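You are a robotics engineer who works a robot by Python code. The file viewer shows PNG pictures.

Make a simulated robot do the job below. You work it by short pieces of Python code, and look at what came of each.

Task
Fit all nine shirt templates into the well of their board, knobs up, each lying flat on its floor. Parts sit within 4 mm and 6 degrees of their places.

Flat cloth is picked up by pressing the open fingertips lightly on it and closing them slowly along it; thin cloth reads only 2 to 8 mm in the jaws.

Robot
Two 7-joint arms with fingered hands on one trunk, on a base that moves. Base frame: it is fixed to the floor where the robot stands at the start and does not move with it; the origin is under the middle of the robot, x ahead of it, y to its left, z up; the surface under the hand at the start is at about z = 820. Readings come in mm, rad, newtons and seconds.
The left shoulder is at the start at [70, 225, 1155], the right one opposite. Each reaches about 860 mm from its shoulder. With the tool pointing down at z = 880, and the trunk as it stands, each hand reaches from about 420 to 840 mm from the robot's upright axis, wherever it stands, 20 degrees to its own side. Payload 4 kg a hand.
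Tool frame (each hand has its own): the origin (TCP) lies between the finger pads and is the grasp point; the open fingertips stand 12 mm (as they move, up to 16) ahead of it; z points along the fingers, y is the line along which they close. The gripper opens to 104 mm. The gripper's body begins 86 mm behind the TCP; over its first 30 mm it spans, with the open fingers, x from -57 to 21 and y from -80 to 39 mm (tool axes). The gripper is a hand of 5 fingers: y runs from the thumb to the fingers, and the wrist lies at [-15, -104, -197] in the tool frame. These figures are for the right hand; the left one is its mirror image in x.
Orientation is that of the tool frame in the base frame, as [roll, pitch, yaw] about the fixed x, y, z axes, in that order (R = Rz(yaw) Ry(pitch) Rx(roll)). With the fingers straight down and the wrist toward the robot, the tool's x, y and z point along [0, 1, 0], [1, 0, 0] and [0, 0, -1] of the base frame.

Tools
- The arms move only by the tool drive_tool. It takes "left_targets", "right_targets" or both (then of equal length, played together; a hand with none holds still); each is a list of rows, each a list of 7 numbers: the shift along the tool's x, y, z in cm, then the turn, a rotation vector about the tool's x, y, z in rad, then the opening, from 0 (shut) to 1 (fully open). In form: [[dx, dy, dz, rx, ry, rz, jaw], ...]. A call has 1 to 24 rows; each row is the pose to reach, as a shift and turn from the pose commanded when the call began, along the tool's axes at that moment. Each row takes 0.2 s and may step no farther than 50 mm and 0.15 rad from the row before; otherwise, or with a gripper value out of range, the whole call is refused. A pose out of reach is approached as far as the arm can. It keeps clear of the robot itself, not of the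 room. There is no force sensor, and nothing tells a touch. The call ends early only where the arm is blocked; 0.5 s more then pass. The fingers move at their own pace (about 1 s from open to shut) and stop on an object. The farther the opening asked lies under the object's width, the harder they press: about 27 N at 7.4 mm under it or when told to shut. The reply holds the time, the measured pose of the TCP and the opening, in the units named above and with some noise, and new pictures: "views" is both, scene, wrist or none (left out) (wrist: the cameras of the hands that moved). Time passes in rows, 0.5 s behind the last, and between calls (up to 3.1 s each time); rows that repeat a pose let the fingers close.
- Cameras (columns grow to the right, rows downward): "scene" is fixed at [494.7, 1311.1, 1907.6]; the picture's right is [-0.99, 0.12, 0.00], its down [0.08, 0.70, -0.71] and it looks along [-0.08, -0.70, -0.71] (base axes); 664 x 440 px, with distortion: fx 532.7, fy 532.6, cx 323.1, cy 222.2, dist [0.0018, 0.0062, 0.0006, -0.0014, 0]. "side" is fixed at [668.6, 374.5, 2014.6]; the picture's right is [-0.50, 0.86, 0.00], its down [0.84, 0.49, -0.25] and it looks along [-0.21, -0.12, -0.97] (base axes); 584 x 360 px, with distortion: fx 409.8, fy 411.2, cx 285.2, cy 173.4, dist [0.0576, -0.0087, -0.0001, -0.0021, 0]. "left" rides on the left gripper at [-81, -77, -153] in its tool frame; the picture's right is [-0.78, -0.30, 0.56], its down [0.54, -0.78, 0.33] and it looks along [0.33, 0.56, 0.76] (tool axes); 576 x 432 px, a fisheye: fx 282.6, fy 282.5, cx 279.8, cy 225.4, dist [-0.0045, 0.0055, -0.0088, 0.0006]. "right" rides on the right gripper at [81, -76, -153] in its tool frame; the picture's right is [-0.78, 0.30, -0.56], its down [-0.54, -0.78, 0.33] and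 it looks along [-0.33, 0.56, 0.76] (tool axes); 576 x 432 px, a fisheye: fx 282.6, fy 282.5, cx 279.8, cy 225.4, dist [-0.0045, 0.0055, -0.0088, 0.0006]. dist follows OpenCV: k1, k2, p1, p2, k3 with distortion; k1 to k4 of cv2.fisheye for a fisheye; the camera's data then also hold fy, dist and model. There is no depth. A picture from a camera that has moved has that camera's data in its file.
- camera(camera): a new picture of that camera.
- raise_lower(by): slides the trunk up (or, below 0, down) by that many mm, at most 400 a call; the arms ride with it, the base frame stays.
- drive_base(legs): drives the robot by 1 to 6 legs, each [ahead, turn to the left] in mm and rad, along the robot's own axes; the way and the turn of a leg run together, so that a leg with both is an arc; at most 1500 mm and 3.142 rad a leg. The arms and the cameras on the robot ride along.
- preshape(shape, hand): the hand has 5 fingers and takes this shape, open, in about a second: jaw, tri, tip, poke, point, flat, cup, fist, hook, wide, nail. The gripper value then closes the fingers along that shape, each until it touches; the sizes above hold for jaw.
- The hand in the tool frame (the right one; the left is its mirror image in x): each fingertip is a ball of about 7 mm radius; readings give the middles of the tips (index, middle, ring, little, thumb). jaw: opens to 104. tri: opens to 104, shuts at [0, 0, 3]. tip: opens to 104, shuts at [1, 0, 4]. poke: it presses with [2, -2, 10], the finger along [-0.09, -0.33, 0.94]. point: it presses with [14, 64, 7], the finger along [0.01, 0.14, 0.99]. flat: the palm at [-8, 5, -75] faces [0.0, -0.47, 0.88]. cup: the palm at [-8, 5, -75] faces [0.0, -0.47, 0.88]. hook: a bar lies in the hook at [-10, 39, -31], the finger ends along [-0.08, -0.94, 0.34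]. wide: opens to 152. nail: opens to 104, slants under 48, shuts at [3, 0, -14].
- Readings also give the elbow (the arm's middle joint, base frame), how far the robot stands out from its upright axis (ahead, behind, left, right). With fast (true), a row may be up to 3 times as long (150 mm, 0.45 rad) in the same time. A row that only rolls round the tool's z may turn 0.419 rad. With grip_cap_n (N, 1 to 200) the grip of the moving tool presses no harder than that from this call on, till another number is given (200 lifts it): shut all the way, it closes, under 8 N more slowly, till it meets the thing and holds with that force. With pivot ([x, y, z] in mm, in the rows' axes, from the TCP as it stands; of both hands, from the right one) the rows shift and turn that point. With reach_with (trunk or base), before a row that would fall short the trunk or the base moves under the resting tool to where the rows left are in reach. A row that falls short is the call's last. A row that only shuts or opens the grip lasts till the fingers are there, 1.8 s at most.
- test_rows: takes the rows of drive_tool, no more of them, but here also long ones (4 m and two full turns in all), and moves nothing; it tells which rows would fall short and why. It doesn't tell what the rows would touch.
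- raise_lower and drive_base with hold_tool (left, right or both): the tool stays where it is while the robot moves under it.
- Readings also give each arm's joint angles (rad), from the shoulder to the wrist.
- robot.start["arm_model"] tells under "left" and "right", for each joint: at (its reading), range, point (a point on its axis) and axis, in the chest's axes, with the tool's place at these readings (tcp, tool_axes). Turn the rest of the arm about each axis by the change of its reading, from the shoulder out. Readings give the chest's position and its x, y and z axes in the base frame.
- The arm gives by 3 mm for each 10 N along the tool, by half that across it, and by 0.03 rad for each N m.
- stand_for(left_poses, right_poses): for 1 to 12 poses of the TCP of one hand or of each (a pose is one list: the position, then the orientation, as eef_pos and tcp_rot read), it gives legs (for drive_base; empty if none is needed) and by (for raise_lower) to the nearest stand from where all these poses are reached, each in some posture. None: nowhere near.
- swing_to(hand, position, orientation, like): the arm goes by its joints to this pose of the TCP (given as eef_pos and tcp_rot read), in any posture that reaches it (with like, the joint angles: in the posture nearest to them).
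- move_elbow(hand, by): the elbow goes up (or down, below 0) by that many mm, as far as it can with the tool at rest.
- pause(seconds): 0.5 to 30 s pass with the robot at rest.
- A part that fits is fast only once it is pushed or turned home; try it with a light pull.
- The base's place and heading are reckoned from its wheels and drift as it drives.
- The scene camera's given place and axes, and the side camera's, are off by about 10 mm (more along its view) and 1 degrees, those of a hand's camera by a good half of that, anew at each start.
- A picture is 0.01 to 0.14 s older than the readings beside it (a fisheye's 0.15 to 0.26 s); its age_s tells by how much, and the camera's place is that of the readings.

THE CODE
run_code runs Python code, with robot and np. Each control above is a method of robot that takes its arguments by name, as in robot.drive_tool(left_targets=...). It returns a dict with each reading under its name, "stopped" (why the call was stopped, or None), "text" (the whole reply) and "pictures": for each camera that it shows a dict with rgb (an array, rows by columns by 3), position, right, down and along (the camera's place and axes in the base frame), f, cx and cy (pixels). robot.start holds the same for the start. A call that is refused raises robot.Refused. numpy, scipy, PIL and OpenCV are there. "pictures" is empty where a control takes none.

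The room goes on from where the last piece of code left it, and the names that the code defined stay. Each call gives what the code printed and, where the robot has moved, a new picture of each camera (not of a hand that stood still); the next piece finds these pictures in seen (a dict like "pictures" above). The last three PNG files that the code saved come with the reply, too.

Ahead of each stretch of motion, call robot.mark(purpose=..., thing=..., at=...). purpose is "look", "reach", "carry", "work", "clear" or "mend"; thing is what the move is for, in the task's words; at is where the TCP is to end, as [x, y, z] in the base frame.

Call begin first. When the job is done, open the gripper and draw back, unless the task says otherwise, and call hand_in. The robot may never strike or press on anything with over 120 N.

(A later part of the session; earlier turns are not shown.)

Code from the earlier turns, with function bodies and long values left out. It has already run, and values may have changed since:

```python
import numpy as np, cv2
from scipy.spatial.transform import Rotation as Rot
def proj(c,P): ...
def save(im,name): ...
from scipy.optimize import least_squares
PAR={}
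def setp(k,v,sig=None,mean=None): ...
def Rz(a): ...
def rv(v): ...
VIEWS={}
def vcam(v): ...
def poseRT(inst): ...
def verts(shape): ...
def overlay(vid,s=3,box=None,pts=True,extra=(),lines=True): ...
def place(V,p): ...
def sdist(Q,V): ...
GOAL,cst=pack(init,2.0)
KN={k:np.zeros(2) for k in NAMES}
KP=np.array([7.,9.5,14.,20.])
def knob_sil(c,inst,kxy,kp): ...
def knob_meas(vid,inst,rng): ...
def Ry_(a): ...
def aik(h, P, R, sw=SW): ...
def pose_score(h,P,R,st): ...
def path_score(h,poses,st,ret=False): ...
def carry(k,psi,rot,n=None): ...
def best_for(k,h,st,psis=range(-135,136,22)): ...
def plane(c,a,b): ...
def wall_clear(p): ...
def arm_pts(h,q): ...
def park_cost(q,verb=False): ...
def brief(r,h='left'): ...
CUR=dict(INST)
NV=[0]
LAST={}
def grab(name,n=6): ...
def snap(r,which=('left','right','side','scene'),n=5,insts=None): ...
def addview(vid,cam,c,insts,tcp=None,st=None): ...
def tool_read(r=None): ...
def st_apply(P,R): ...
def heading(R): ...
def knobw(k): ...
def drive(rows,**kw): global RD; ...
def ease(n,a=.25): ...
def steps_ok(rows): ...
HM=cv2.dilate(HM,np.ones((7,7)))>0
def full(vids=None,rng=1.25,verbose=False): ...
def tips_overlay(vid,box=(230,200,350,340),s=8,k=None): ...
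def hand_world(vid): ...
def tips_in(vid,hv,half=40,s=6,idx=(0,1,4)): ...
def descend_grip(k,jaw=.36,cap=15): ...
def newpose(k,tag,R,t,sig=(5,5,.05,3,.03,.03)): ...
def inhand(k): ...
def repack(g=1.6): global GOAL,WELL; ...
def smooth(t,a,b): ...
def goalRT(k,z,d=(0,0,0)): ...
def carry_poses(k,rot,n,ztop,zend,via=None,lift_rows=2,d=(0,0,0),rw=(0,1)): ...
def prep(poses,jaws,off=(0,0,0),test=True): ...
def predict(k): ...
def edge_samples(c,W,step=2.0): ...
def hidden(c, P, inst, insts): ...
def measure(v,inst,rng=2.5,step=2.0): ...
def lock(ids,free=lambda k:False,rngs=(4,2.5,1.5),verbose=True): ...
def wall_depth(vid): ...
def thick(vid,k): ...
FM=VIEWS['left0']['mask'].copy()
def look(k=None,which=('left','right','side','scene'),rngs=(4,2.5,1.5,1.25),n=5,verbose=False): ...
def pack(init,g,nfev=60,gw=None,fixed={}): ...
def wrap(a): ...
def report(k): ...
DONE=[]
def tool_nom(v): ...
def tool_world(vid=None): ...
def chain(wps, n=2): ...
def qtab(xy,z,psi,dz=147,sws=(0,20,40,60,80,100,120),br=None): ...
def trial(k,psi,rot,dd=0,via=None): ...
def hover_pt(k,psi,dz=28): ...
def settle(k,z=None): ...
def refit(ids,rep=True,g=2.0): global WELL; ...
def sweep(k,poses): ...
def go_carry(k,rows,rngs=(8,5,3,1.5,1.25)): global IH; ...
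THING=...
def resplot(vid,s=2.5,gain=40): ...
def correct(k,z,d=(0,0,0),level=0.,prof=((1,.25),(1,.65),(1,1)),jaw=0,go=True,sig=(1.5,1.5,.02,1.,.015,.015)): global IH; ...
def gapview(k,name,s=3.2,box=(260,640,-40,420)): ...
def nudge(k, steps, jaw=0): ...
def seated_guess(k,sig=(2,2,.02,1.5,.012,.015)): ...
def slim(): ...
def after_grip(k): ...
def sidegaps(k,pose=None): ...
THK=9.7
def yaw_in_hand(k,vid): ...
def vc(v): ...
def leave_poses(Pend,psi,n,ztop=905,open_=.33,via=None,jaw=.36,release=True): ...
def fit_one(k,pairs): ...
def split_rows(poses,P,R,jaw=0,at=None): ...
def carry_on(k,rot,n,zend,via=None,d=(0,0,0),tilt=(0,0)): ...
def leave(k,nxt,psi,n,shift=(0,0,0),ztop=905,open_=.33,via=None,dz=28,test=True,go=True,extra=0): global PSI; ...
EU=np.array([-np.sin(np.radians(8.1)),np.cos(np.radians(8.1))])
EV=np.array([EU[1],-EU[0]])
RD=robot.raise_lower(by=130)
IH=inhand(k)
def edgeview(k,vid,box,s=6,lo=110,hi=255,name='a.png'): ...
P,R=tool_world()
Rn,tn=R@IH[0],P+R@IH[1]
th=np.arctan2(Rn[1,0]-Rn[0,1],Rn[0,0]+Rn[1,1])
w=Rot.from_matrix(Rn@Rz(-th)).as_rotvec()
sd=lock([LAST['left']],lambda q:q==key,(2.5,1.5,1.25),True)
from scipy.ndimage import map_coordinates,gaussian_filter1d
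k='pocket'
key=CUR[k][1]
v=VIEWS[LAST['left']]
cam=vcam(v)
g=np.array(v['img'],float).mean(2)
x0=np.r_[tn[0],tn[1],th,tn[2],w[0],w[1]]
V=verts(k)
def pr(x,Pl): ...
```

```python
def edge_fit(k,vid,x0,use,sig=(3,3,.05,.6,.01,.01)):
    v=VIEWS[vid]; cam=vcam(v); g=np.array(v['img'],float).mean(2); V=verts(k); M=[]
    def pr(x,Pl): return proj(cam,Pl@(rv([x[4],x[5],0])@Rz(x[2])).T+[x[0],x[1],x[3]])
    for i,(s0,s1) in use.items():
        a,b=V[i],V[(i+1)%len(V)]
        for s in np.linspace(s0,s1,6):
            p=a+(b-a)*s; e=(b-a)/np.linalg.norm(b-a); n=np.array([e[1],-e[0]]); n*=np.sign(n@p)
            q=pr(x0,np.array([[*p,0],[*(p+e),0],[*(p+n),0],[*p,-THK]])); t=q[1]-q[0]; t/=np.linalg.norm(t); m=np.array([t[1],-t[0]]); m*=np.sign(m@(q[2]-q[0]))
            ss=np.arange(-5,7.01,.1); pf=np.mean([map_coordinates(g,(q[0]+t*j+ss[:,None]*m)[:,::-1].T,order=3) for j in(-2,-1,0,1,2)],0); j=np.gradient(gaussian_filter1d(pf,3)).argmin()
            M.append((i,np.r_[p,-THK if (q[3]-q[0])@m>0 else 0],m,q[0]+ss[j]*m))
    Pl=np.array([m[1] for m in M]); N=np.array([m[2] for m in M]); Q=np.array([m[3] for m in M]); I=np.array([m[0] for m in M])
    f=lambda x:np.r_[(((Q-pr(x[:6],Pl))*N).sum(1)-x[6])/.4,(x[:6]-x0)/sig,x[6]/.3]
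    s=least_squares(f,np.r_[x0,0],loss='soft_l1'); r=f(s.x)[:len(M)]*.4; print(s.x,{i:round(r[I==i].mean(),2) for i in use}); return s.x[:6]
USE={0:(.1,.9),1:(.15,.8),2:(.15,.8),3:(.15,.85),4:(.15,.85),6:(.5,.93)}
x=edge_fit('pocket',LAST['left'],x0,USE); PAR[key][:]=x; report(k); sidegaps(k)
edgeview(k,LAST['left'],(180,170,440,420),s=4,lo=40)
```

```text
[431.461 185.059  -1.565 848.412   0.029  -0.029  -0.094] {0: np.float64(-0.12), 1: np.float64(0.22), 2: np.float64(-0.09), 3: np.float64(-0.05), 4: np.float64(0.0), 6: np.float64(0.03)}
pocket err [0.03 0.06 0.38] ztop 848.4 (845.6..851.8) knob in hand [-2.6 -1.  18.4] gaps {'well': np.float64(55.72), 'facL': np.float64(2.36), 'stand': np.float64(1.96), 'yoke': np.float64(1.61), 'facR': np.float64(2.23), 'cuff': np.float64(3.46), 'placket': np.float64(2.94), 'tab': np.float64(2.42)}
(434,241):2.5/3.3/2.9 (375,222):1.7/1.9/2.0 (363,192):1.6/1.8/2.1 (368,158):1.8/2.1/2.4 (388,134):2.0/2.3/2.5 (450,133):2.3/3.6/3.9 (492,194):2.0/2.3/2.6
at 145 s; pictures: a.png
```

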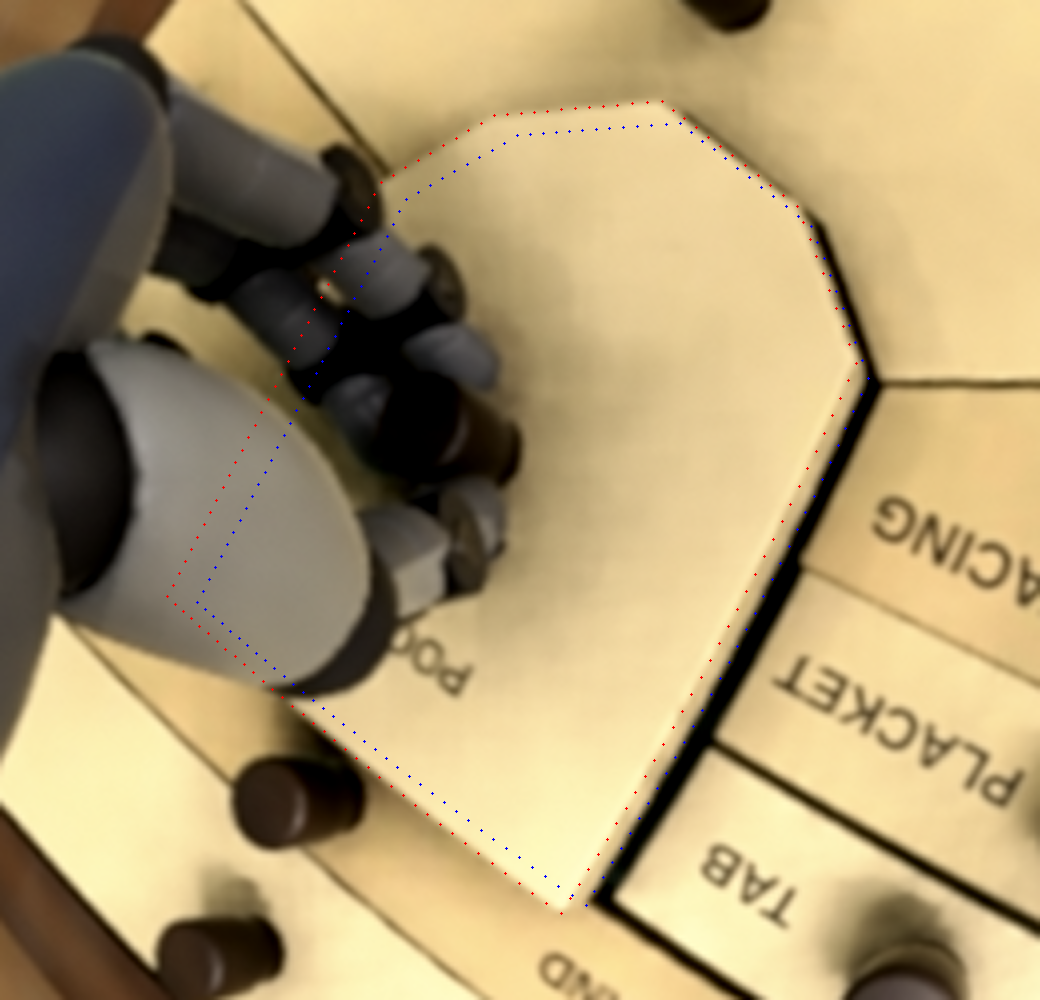

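```python
k='pocket'
robot.mark(purpose='carry',thing=THING[k],at=[433,184,855])
correct(k,837.0,d=np.r_[.15*EV-.1*EU,np.radians(.1)],level=.7,prof=((.8,.12),(1,.4),(1,.7),(1,1)))
ids=look(k,verbose=True); report(k); sidegaps(k); print(tool_world()[0])
x=edge_fit('pocket',LAST['left'],PAR[CUR[k][1]].copy(),{i:USE[i] for i in (2,3,4,6)},sig=(2,2,.03,1,.02,.02))
edgeview(k,LAST['left'],(180,170,440,420),s=4,lo=40)
```

```text
correct [  0.134  -0.136 -11.412] deg [-1.169  1.155 -0.276]
t 146.0 stop None | pos [436.3, 184.3, 861.0] rot [3.113, 0.003, -0.52] w 9.2 | q [1.185, 0.726, -1.96, 1.574, 2.075, -0.857, -1.71] el [340.9, 459.7, 1239.1] | trunk [74.0, 3.8, 1343.5] base [72.9, -0.5, 0.092]
["left joints allow a turn about the tool's z of: [2.618, -0.698]"]
left60 1180 mad 0.499 out 0.34
right60 479 mad 0.704 out 0.30
side60 417 mad 0.459 out 0.10
scene60 334 mad 0.543 out 0.12
pocket pose [431.349 185.099  -1.57  836.995   0.009  -0.009] sd [1.073 1.06  0.019 0.948 0.014 0.015] n {'left60': 129, 'right60': 44, 'side60': 30, 'scene60': 37}
vp [-0.099  0.545 -1.008 -0.001  0.    -0.002]
pocket err [-0.08  0.1   0.06] ztop 837.0 (836.1..838.0) knob in hand [-2.8 -1.2 22.4] gaps {'well': np.float64(55.61), 'facL': np.float64(2.26), 'stand': np.float64(2.36), 'yoke': np.float64(1.56), 'facR': np.float64(2.49), 'cuff': np.float64(3.54), 'placket': np.float64(3.02), 'tab': np.float64(2.69)}
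(434,241):2.7/3.3/2.7 (375,222):1.6/1.8/2.0 (363,193):1.6/1.7/1.8 (368,159):1.8/2.0/2.2 (388,134):2.1/2.3/2.5 (450,133):2.5/3.6/3.6 (492,194):2.4/2.4/2.5
[433.754 183.111 859.436]
[431.531 185.747  -1.609 841.085   0.067  -0.007   0.21 ] {2: np.float64(0.01), 3: np.float64(0.05), 4: np.float64(-0.02), 6: np.float64(0.06)}
at 146 s; pictures: scene, left, side, a.png
```

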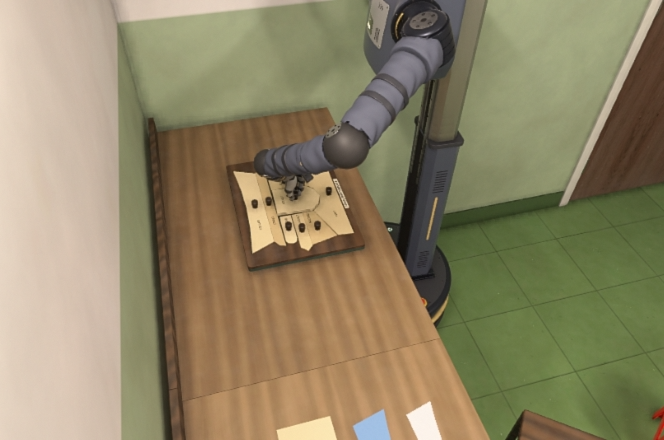

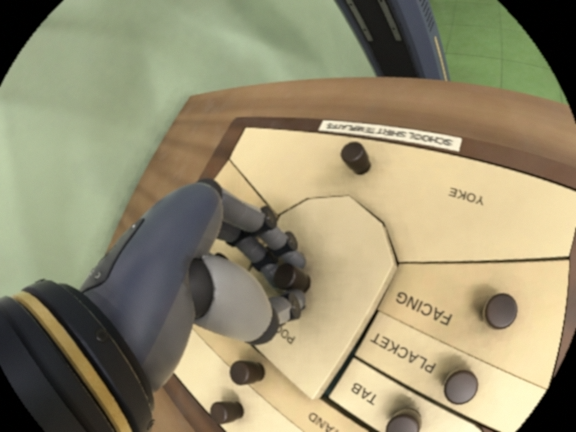

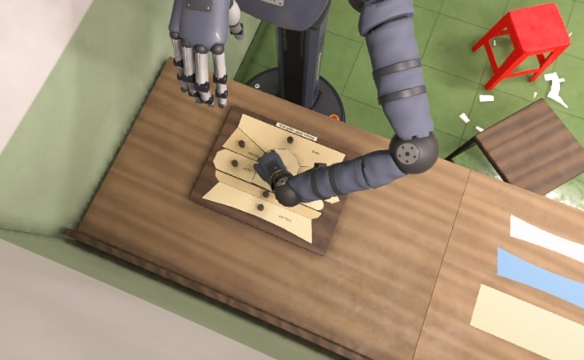

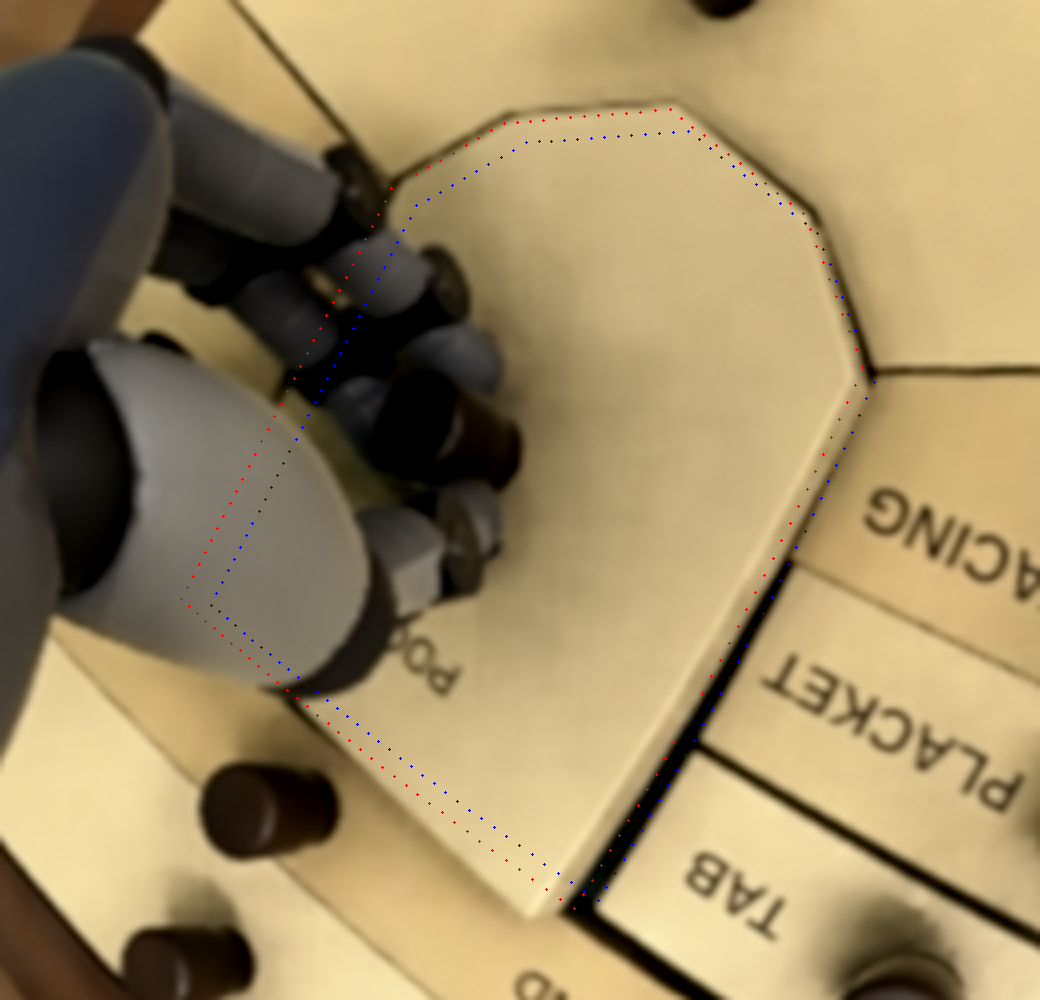

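```python
k='pocket'; key=CUR[k][1]
x=edge_fit('pocket',LAST['left'],x,{0:(.1,.7),2:(.15,.8),3:(.15,.85),4:(.15,.85),6:(.5,.93)},sig=(3,3,.05,1,.04,.04))
PAR[key][:]=x; report(k); sidegaps(k)
Rr,t=poseRT(CUR[k]); Wb=np.c_[verts(k),np.full(7,-THK)]@Rr.T+t; print(Wb.round(1))
obs={l:place(verts(l),PAR[CUR[l][1]][:3]) for l in DONE}
for p in Wb: print(p.round(1),min((round(sdist(p[None,:2],o)[0],1),l) for l,o in obs.items()))
edgeview(k,LAST['left'],(280,230,440,420),s=6,lo=40)
save(overlay(LAST['right'],6,box=(40,260,200,400),pts=False),'b.png')
save(overlay(LAST['scene'],8,box=(255,170,345,240),pts=False,lines=False),'c.png')
```

```text
[431.375 185.35   -1.621 841.098   0.079   0.     -0.015] {0: np.float64(0.0), 2: np.float64(0.03), 3: np.float64(-0.08), 4: np.float64(0.06), 6: np.float64(-0.01)}
pocket err [-0.06  0.35 -2.85] ztop 841.1 (836.5..845.9) knob in hand [-2.9 -1.3 18.3] gaps {'well': np.float64(55.78), 'facL': np.float64(0.48), 'stand': np.float64(-0.31), 'yoke': np.float64(0.67), 'facR': np.float64(3.42), 'cuff': np.float64(0.79), 'placket': np.float64(2.99), 'tab': np.float64(4.54)}
(437,241):2.7/3.6/0.6 (377,225):1.1/1.5/0.9 (363,197):1.4/1.4/0.7 (366,162):1.3/2.5/1.8 (386,137):2.2/2.8/2.3 (447,132):4.3/3.3/0.9 (492,191):4.1/2.4/-0.1
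[[487.2 246.3 836.4]
 [386.9 237.3 835.7]
 [367.4 214.6 833.9]
 [358.9 179.9 831.2]
 [374.1 146.3 828.5]
 [397.  128.6 827.1]
 [497.3 137.3 827.7]]
[487.2 246.3 836.4] (np.float64(-0.4), 'stand')
[386.9 237.3 835.7] (np.float64(-0.1), 'facL')
[367.4 214.6 833.9] (np.float64(0.5), 'yoke')
[358.9 179.9 831.2] (np.float64(0.5), 'yoke')
[374.1 146.3 828.5] (np.float64(2.2), 'yoke')
[397.  128.6 827.1] (np.float64(3.1), 'yoke')
[497.3 137.3 827.7] (np.float64(1.7), 'cuff')
at 146 s; pictures: a.png, b.png, c.png
```

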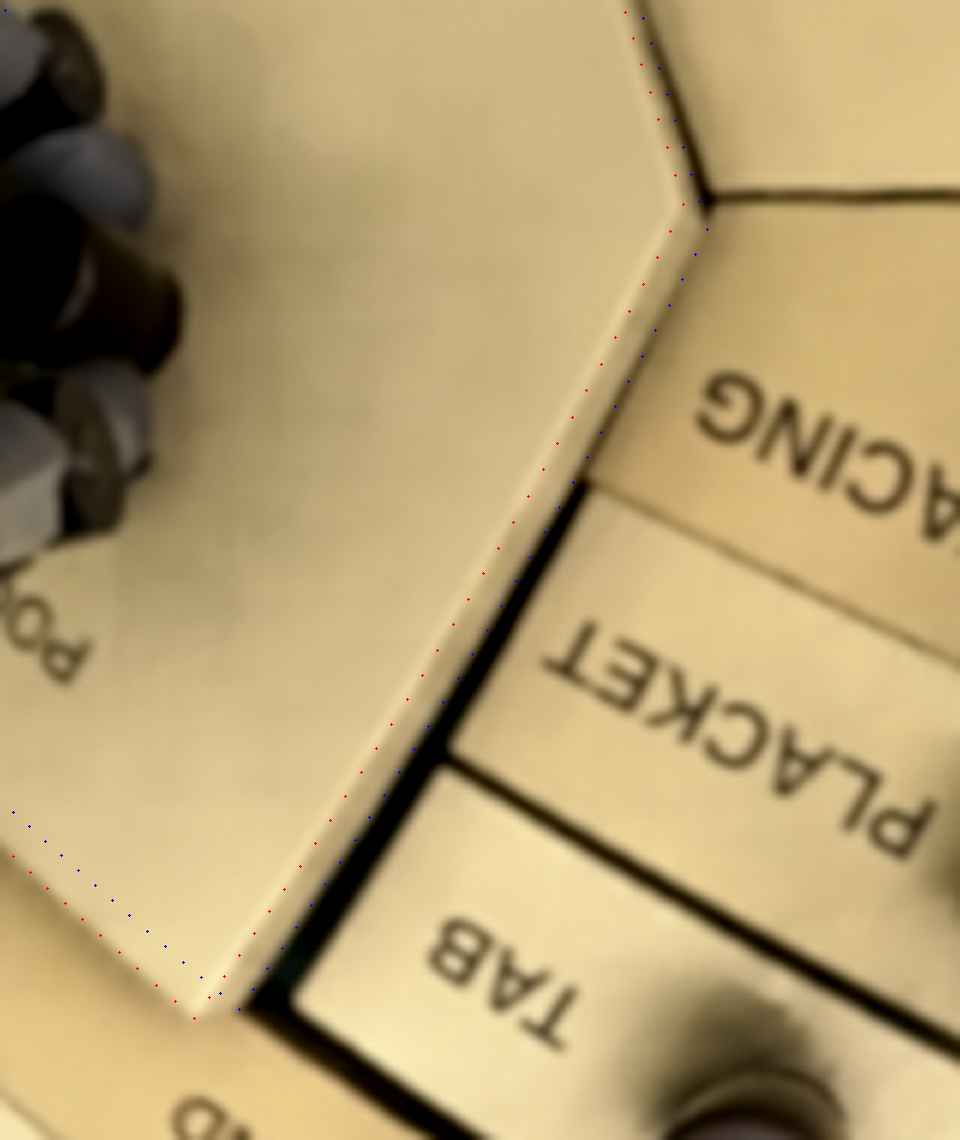

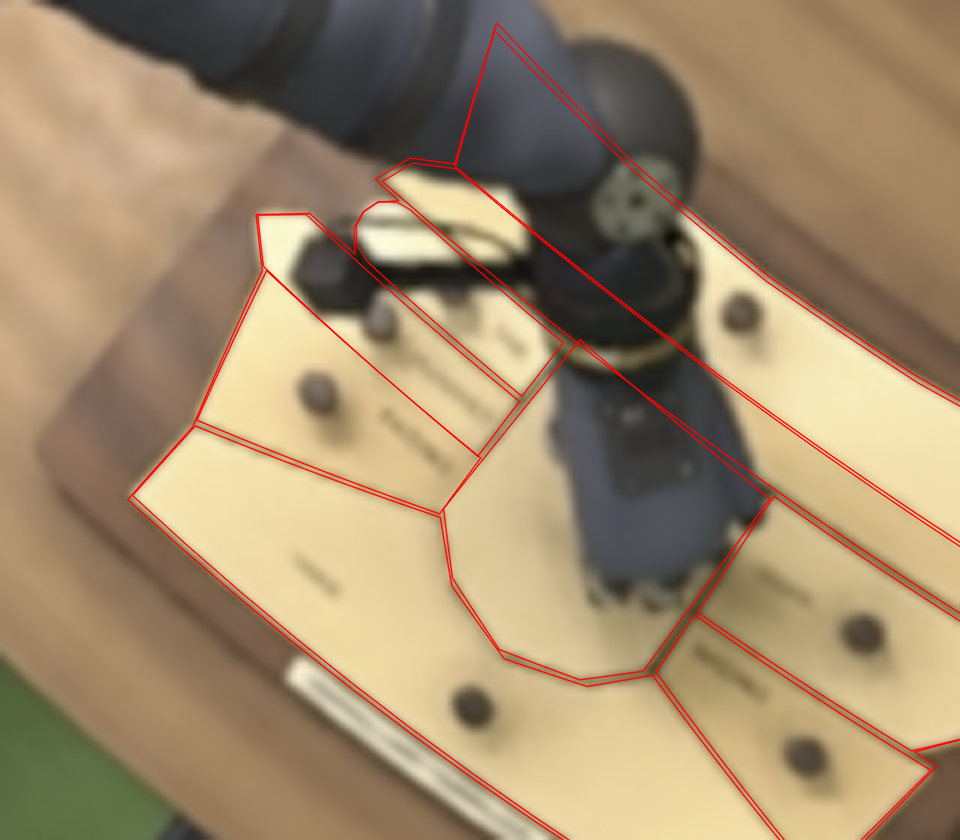

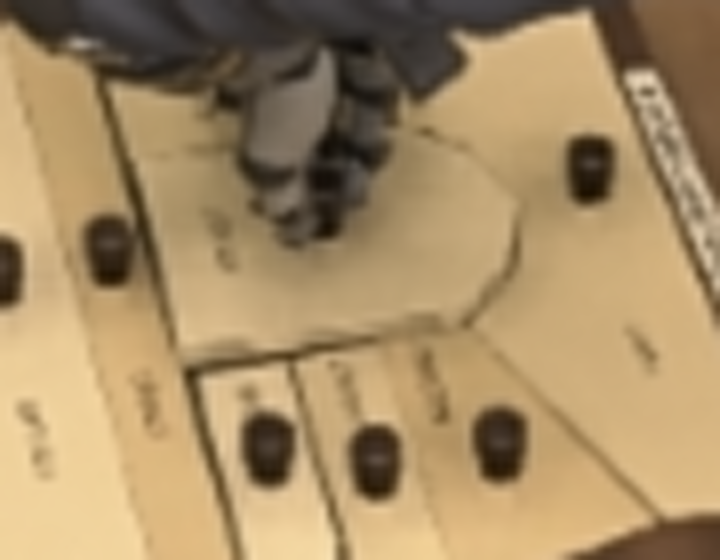

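```python
k='pocket'; xprev=PAR[CUR[k][1]].copy()
robot.mark(purpose='mend',thing=THING[k],at=[433,183,855])
nudge(k,[(0,0,3.0,.3),(*(-.6*EU),3.8,2.2)])
newpose(k,NV[0]+1,rv([.06,0,0])@Rz(xprev[2]+.035),np.r_[xprev[:2],xprev[3]],(2,2,.03,1.5,.03,.03))
ids=look(); key=CUR[k][1]
x=edge_fit('pocket',LAST['left'],PAR[key].copy(),{0:(.1,.7),2:(.15,.8),3:(.15,.85),4:(.15,.85),6:(.5,.93)},sig=(3,3,.05,1.5,.04,.04))
PAR[key][:]=x; report(k); sidegaps(k); print(tool_world()[0])
def corners(k):
    Rr,t=poseRT(CUR[k]); Wb=np.c_[verts(k),np.full(len(verts(k)),-THK)]@Rr.T+t
    obs={l:place(verts(l),PAR[CUR[l][1]][:3]) for l in DONE if l!=k}
    for p in Wb: print(p.round(1),min((float(round(sdist(p[None,:2],o)[0],1)),l) for l,o in obs.items()))
corners(k)
edgeview(k,LAST['left'],(180,170,440,420),s=4,lo=40)
```

```text
t 146.8 stop None | pos [435.6, 183.4, 860.7] rot [3.107, 0.001, -0.48] w 10.4 | q [1.178, 0.74, -1.953, 1.587, 2.077, -0.833, -1.688] el [337.2, 464.8, 1240.3] | trunk [75.2, 3.5, 1343.1] base [72.9, -0.5, 0.092]
["left joints allow a turn about the tool's z of: [2.618, -0.698]"]
vp [-0.549  0.516 -0.94   0.006 -0.002 -0.007]
[431.384 184.124  -1.588 840.683   0.044  -0.005  -0.05 ] {0: np.float64(-0.0), 2: np.float64(0.01), 3: np.float64(-0.08), 4: np.float64(0.06), 6: np.float64(-0.01)}
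pocket err [-0.05 -0.88 -0.93] ztop 840.7 (837.9..843.7) knob in hand [-2.8 -1.1 18.5] gaps {'well': np.float64(55.53), 'facL': np.float64(2.99), 'stand': np.float64(1.63), 'yoke': np.float64(1.55), 'facR': np.float64(2.04), 'cuff': np.float64(1.56), 'placket': np.float64(4.41), 'tab': np.float64(4.69)}
(435,240):4.6/4.5/3.0 (376,222):2.4/2.3/2.3 (363,193):2.0/1.8/1.6 (367,159):1.8/1.7/1.6 (387,134):1.6/1.6/1.6 (449,131):2.2/2.4/1.6 (492,192):3.4/2.5/1.7
[433.82  182.259 859.248]
[485.2 246.7 834.2] (1.5, 'stand')
[385.3 234.4 833.1] (2.2, 'yoke')
[366.6 211.  832. ] (2.0, 'yoke')
[359.2 175.9 830.4] (1.6, 'yoke')
[375.5 142.8 829.1] (1.9, 'yoke')
[399.  125.8 828.4] (2.0, 'yoke')
[498.9 137.9 829.5] (2.0, 'cuff')
at 147 s; pictures: scene, side, a.png
```

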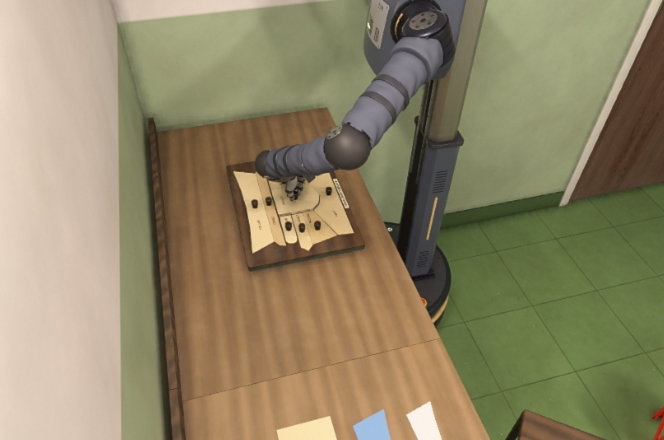

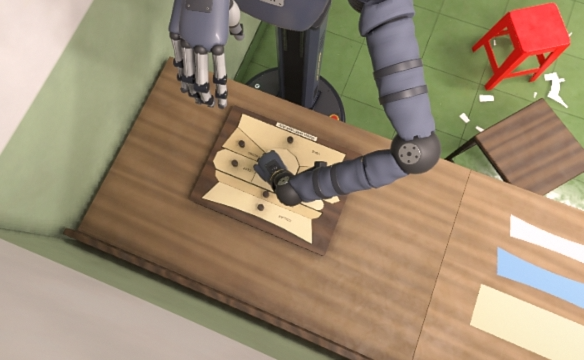

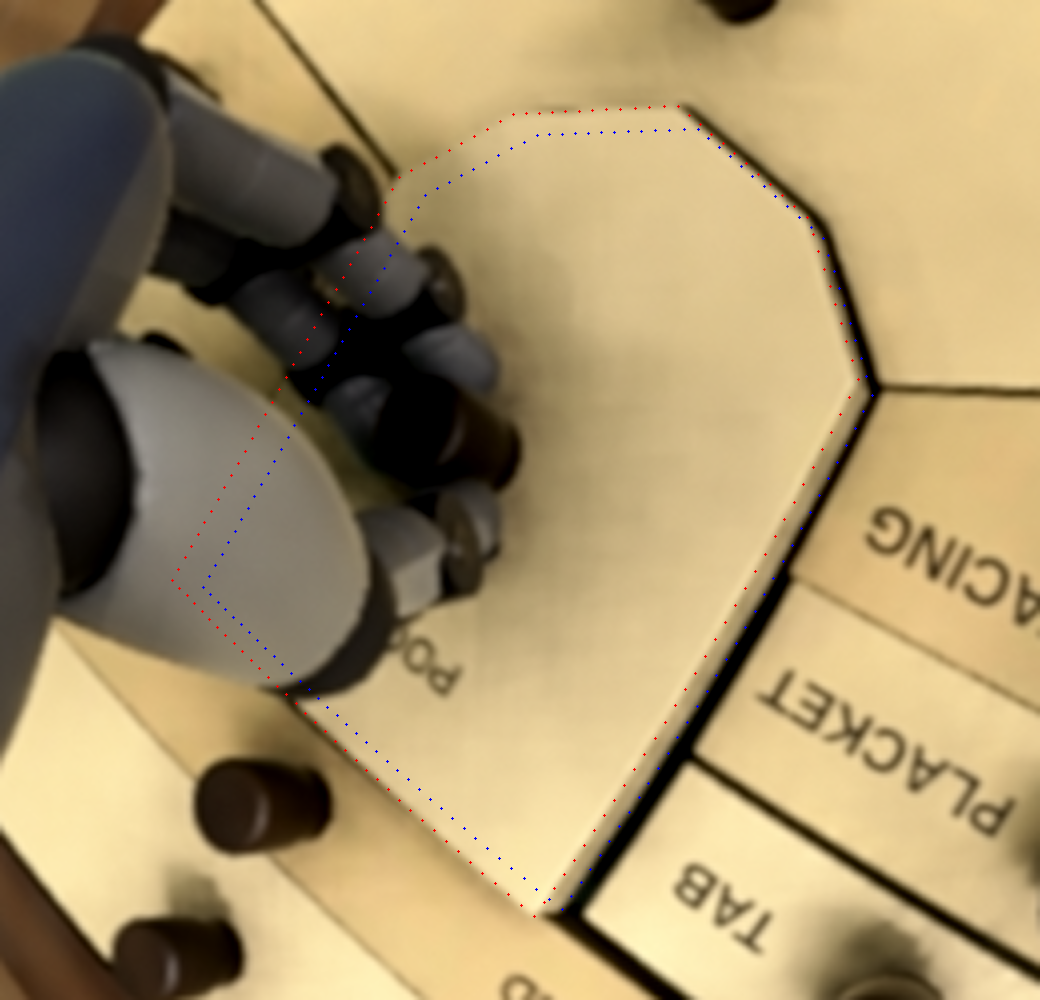

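```python
k='pocket'
robot.mark(purpose='carry',thing=THING[k],at=[433,183,855])
nudge(k,[(*(.3*EU),-2.4,.4),(*(.5*EU),-4.4,.7)])
seated_guess(k,(2,2,.03,1.5,.02,.02)); ids=look(k,verbose=True); report(k); sidegaps(k); print(tool_world()[0])
edgeview(k,LAST['left'],(180,170,440,420),s=4,lo=40)
```

```text
t 147.6 stop None | pos [436.0, 183.8, 855.6] rot [3.106, 0.003, -0.473] w 10.3 | q [1.166, 0.738, -1.95, 1.576, 2.079, -0.826, -1.693] el [336.4, 461.6, 1236.8] | trunk [75.1, 3.5, 1343.2] base [72.9, -0.5, 0.092]
["left joints allow a turn about the tool's z of: [2.618, -0.698]"]
left62 1245 mad 0.394 out 0.27
right62 486 mad 0.695 out 0.30
side62 433 mad 0.457 out 0.09
scene62 341 mad 0.513 out 0.12
pocket pose [432.582 183.751  -1.548 836.722   0.013   0.002] sd [0.255 0.534 0.006 1.014 0.011 0.015] n {'left62': 190, 'right62': 43, 'side62': 31, 'scene62': 43}
vp [ 1.567 -1.164  0.087 -0.001 -0.001 -0.001]
pocket err [ 1.15 -1.25  1.35] ztop 836.7 (836.0..837.5) knob in hand [-2.3 -0.6 19. ] gaps {'well': np.float64(56.66), 'facL': np.float64(3.94), 'stand': np.float64(0.12), 'yoke': np.float64(1.24), 'facR': np.float64(0.15), 'cuff': np.float64(1.89), 'placket': np.float64(3.98), 'tab': np.float64(2.88)}
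(434,240):3.0/4.6/5.0 (376,220):3.2/3.8/3.2 (364,190):2.8/3.3/2.4 (370,156):1.8/2.4/1.7 (390,132):1.3/1.8/0.7 (452,132):0.3/2.3/3.1 (493,194):0.2/1.4/2.6
[434.851 182.733 855.677]
at 148 s; pictures: scene, left, side, a.png
```

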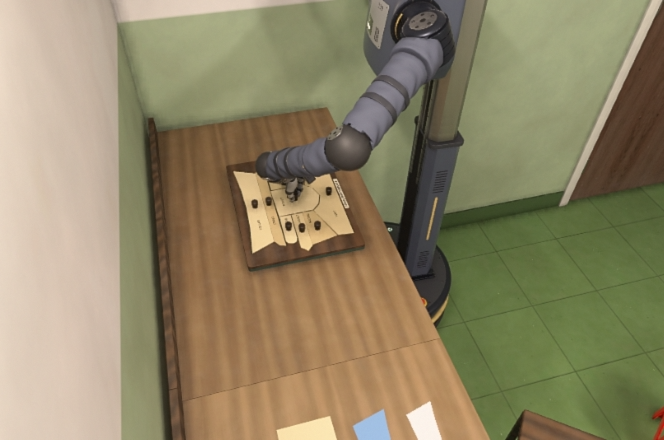

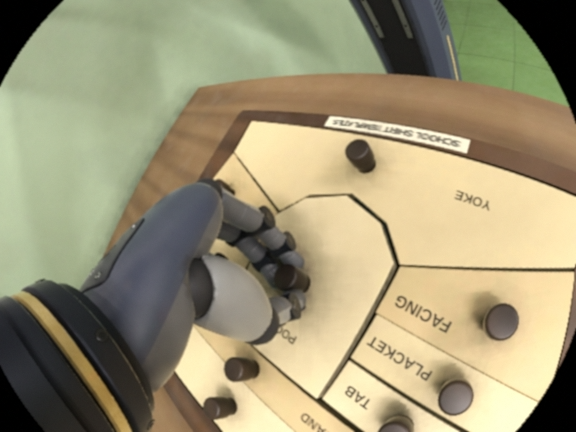

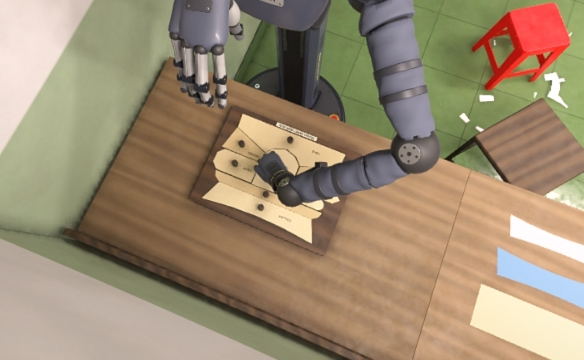

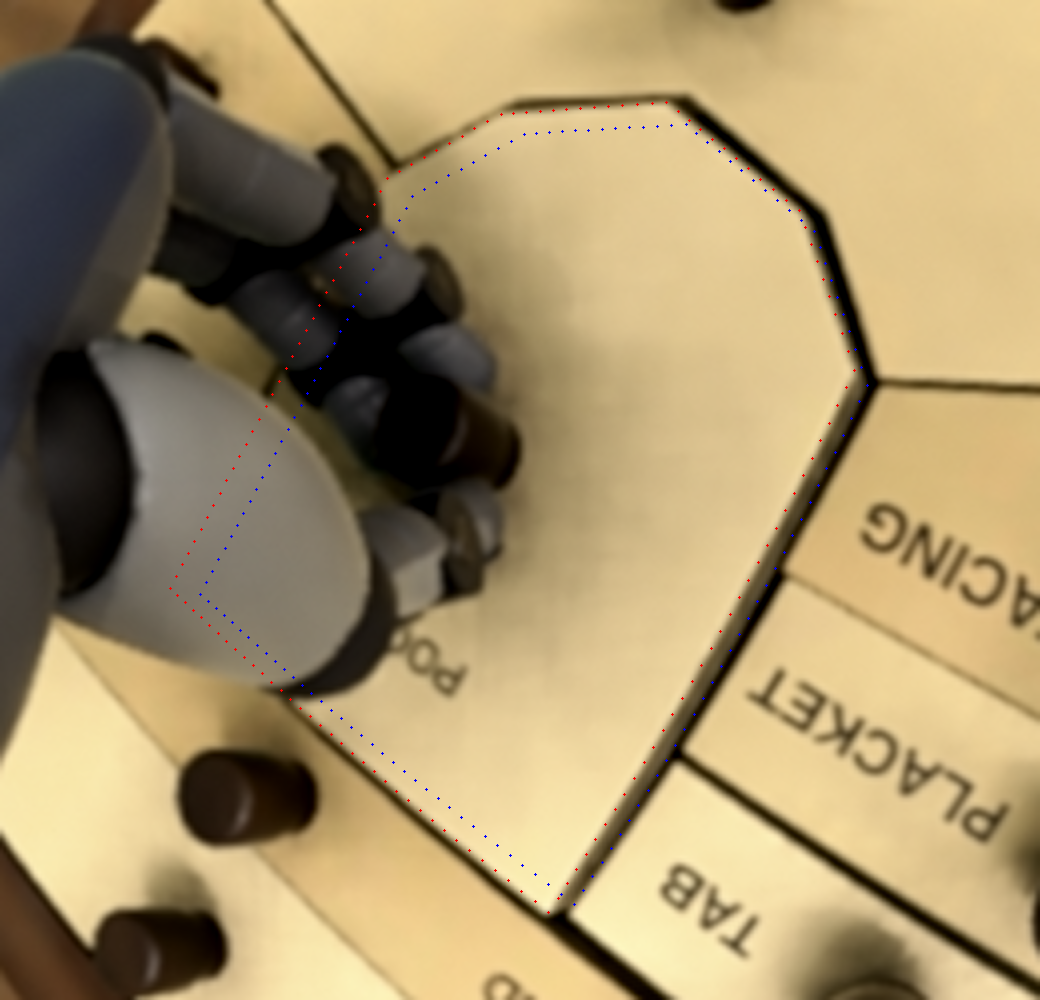

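```python
PSI=heading(tool_world()[1])
Pe=np.array([340,470,990.]); psi=-65
ps,js=leave_poses(Pe,psi,12,ztop=960,open_=.33)
js=js[:3]+[min(1,.33+.1*(i+1)) for i in range(len(js)-3)]
rows=prep(ps,js)
print([p[0].round(0).tolist() for p in ps],js)
```

```text
15 (np.float64(34.2), np.float64(0.088))
every row is in reach
[[435.0, 183.0, 856.0], [435.0, 183.0, 866.0], [435.0, 183.0, 886.0], [432.0, 193.0, 918.0], [424.0, 215.0, 941.0], [415.0, 242.0, 957.0], [406.0, 270.0, 960.0], [397.0, 298.0, 960.0], [387.0, 326.0, 960.0], [378.0, 354.0, 960.0], [369.0, 382.0, 960.0], [360.0, 410.0, 966.0], [350.0, 438.0, 976.0], [343.0, 460.0, 986.0], [340.0, 470.0, 990.0]] [0.33, 0.33, 0.33, 0.43000000000000005, 0.53, 0.6300000000000001, 0.73, 0.8300000000000001, 0.9300000000000002, 1, 1, 1, 1, 1, 1]
at 148 s; pictures: scene, side
```

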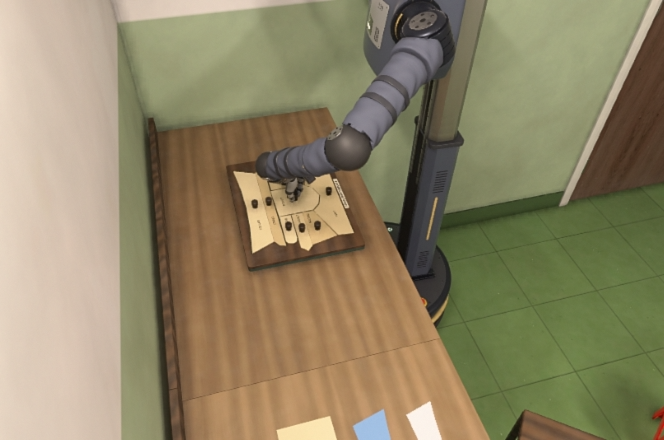

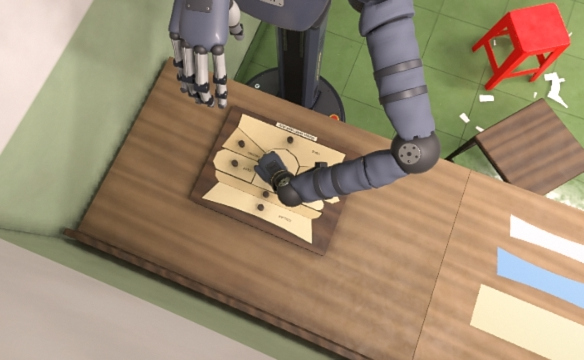

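```python
robot.mark(purpose='clear',thing=THING['pocket'],at=[340,470,990])
drive(rows); PSI=psi; settle('pocket')
ids=snap(RD,n=8); VIEWS[LAST['left']]['mask']=FM|HM
sd=lock(ids,lambda q:False,(6,4,2.5,1.5),True)
save(overlay(LAST['left'],4,box=(180,40,480,280),pts=False,lines=False),'a.png')
save(overlay(LAST['side'],6,box=(180,95,380,265),pts=False,lines=False),'b.png')
save(overlay(LAST['right'],5,box=(30,250,250,432),pts=False,lines=False),'c.png')
```

```text
t 152.0 stop None | pos [341.4, 468.4, 991.5] rot [-3.139, -0.002, 0.444] w 97.6 | q [1.388, 1.792, -1.916, 1.874, 2.199, -0.897, -1.548] el [39.0, 553.6, 1342.9] | trunk [74.7, 4.2, 1339.4] base [72.9, -0.5, 0.092]
["left joints allow a turn about the tool's z of: [2.443, -0.698]"]
left63 671 mad 0.905 out 0.44
right63 615 mad 0.757 out 0.33
side63 601 mad 0.527 out 0.14
scene63 418 mad 0.542 out 0.14
at 154 s; pictures: scene, left, side, a.png, b.png, c.png
```

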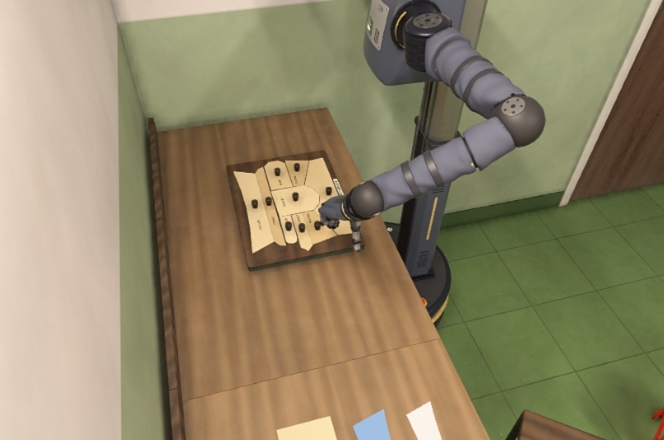

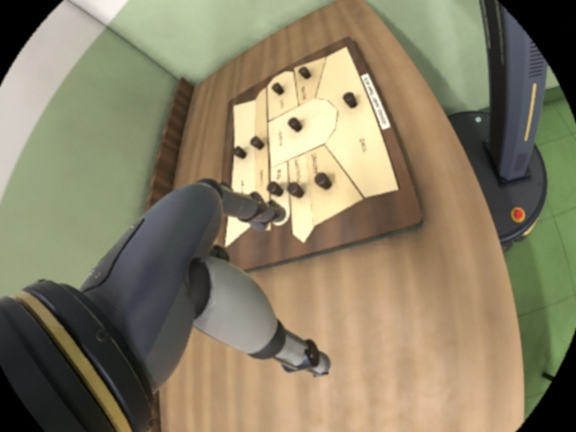

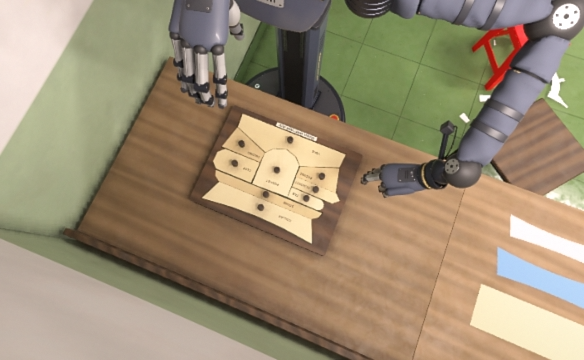

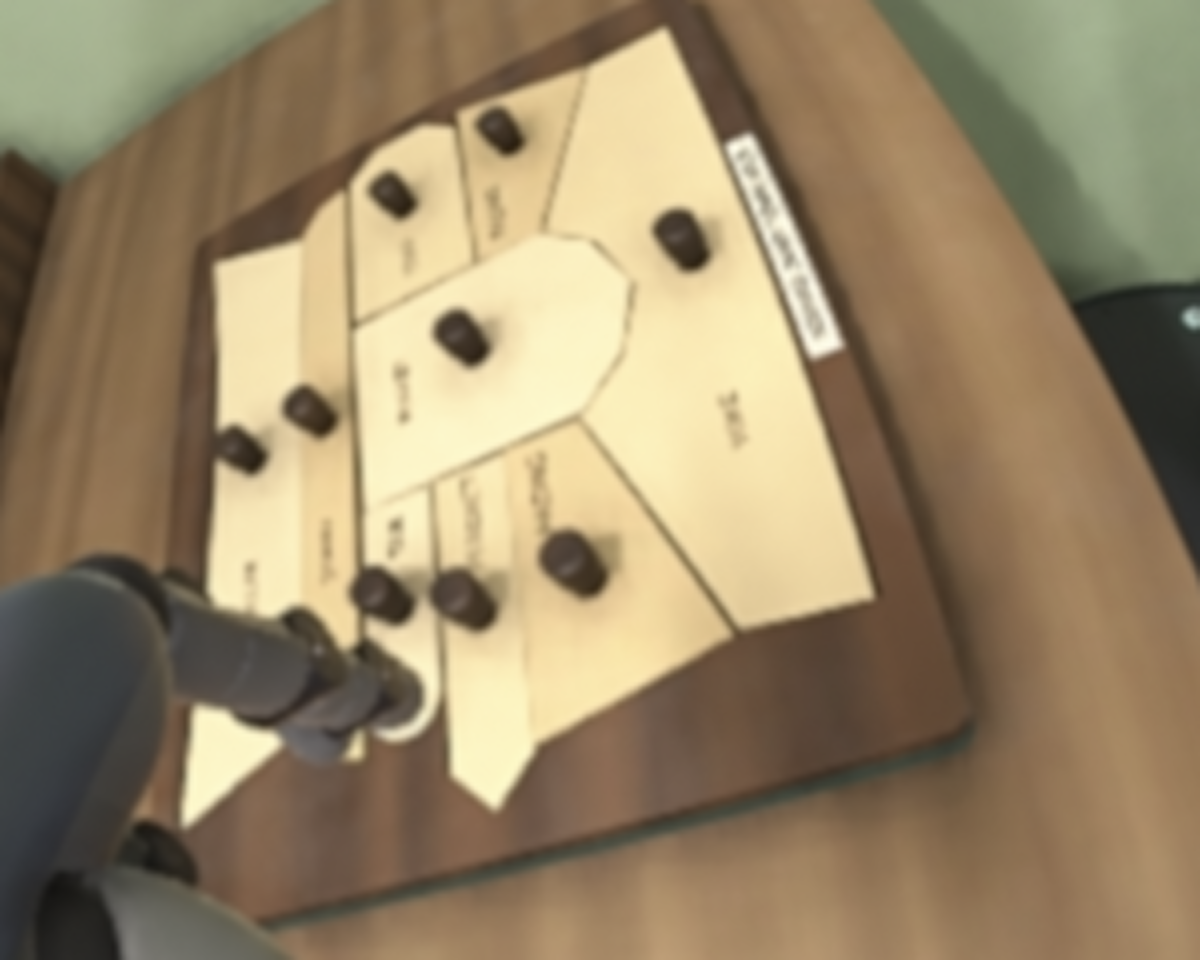

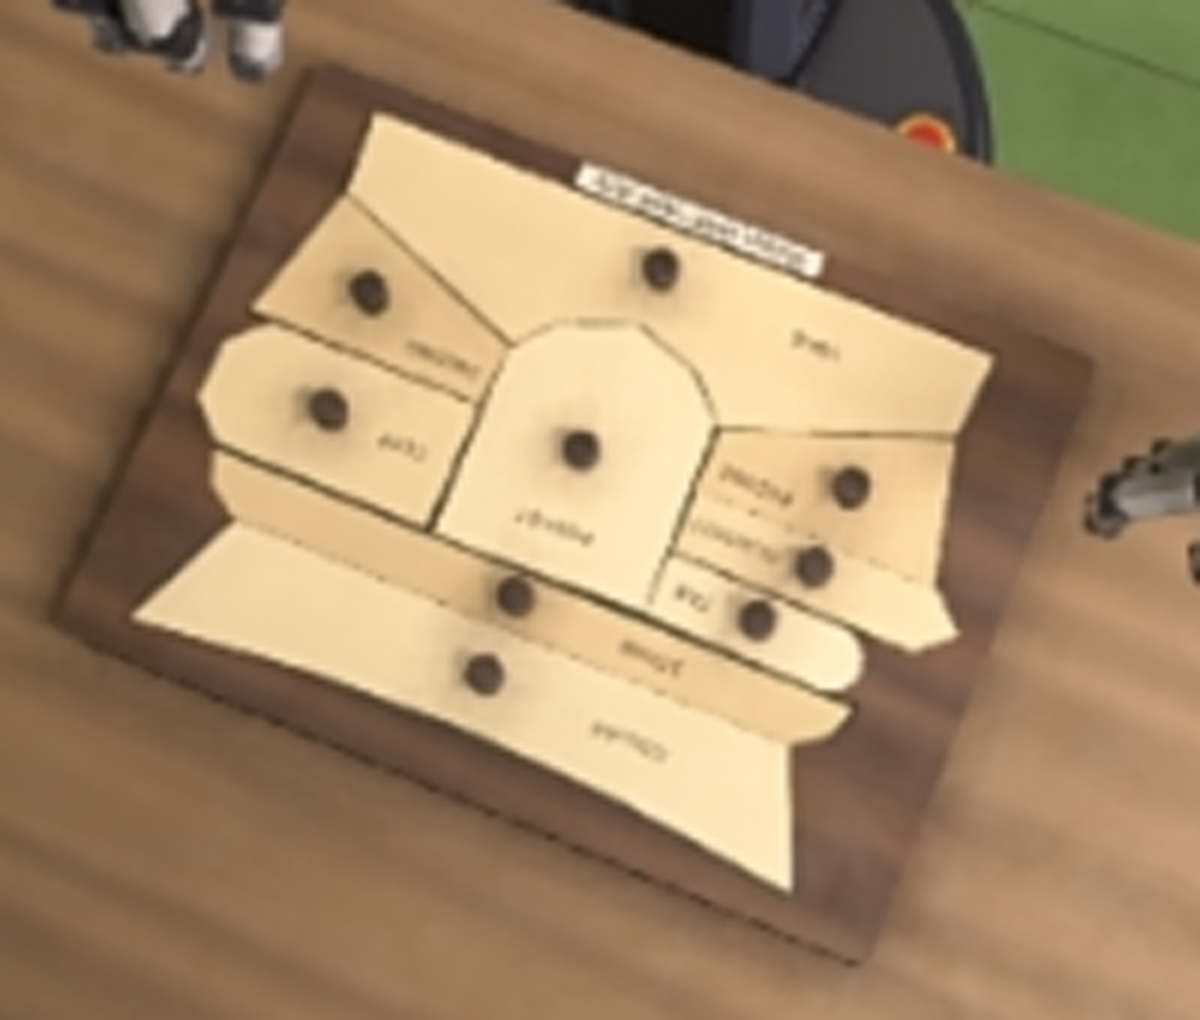

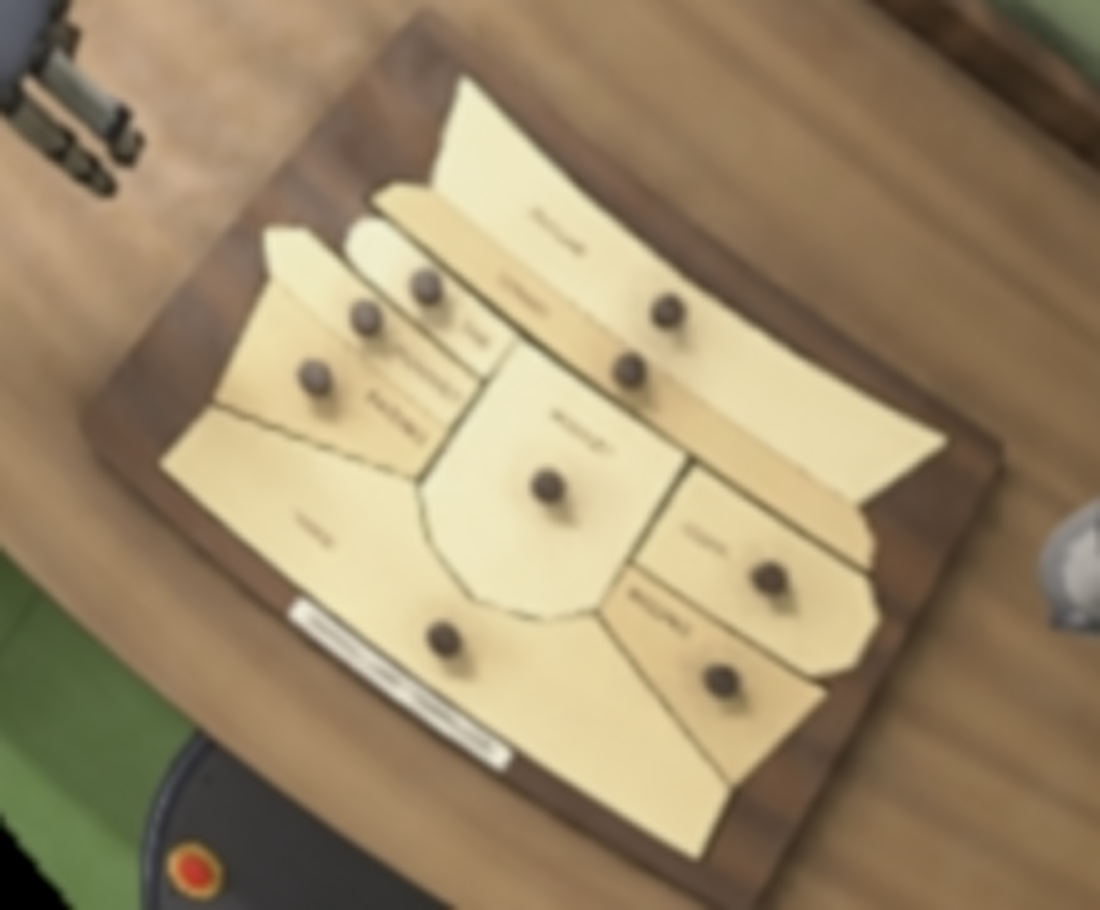

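```python
for k in DONE:
    p=PAR[CUR[k][1]].copy()
    if k=='pocket': p[:3]=GOAL[k]
    setp('pz_'+k,[p[0],p[1],p[2],0,0,0],[2,2,.03,1e-3,1e-6,1e-6]); CUR[k]=(k,'pz_'+k,'zw')
ids=snap(RD,n=8)
m=(FM|HM).copy(); 
if m.dtype==bool: m[175:265,195:292]=True
VIEWS[LAST['left']]['mask']=m
sd=lock(ids,lambda q:q.startswith('pz_'),(4,2.5,1.5,1.25),True)
for k in DONE:
    e=PAR['pz_'+k][:3]-GOAL[k]; 
    # knob triangulated freely: height of its foot tells whether the piece lies on the floor
    ms=[(vcam(VIEWS[v]),knob_meas(v,CUR[k],2)) for v in ids]; ms=[m for m in ms if m[1] is not None]
    def res(x):
        PAR['tmpk']=np.r_[PAR['pz_'+k][:3],x[2],0,0]
        return np.concatenate([sdist(q,knob_sil(c,(k,'tmpk','zw'),x[:2],KP)) for c,q in ms])
    s=least_squares(res,np.r_[KN[k],0],loss='cauchy',f_scale=.3); PAR.pop('tmpk')
    print(k,'off %.1f mm %.1f deg'%(np.hypot(*e[:2]),np.degrees(wrap(e[2]))),e[:2].round(1),'knob dz %.1f'%s.x[2],'dxy',(s.x[:2]-KN[k]).round(1),len(ms))
save(overlay(LAST['left'],4,box=(180,40,480,280),pts=False),'a.png')
save(overlay(LAST['scene'],7,box=(215,140,375,280),pts=False,lines=False),'b.png')
```

```text
left64 624 mad 0.754 out 0.38
right64 612 mad 0.689 out 0.21
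side64 602 mad 0.430 out 0.08
scene64 415 mad 0.458 out 0.07
facL off 1.6 mm -0.8 deg [1.3 0.9] knob dz -0.2 dxy [ 0.1 -0.3] 4
stand off 1.6 mm -0.0 deg [ 1.4 -0.9] knob dz 0.0 dxy [-0.5 -0.5] 4
collar off 0.9 mm -0.0 deg [-0.8  0.4] knob dz 0.3 dxy [-0.2  0.8] 4
yoke off 0.9 mm -0.4 deg [0.2 0.8] knob dz -0.2 dxy [0.3 0.3] 4
facR off 1.1 mm -0.6 deg [-0.8 -0.7] knob dz -0.0 dxy [-0.2 -0.3] 4
cuff off 1.6 mm 0.1 deg [-0.  -1.6] knob dz -0.1 dxy [-0.2 -0.3] 4
placket off 1.8 mm -1.3 deg [-1.3  1.1] knob dz 0.2 dxy [-0.5 -1.2] 4
tab off 1.0 mm -1.6 deg [-0.2  0.9] knob dz 0.1 dxy [ 0.1 -0.3] 4
pocket off 0.1 mm 0.0 deg [-0.   0.1] knob dz -0.1 dxy [ 0.2 -0.4] 4
at 158 s; pictures: a.png, b.png
```

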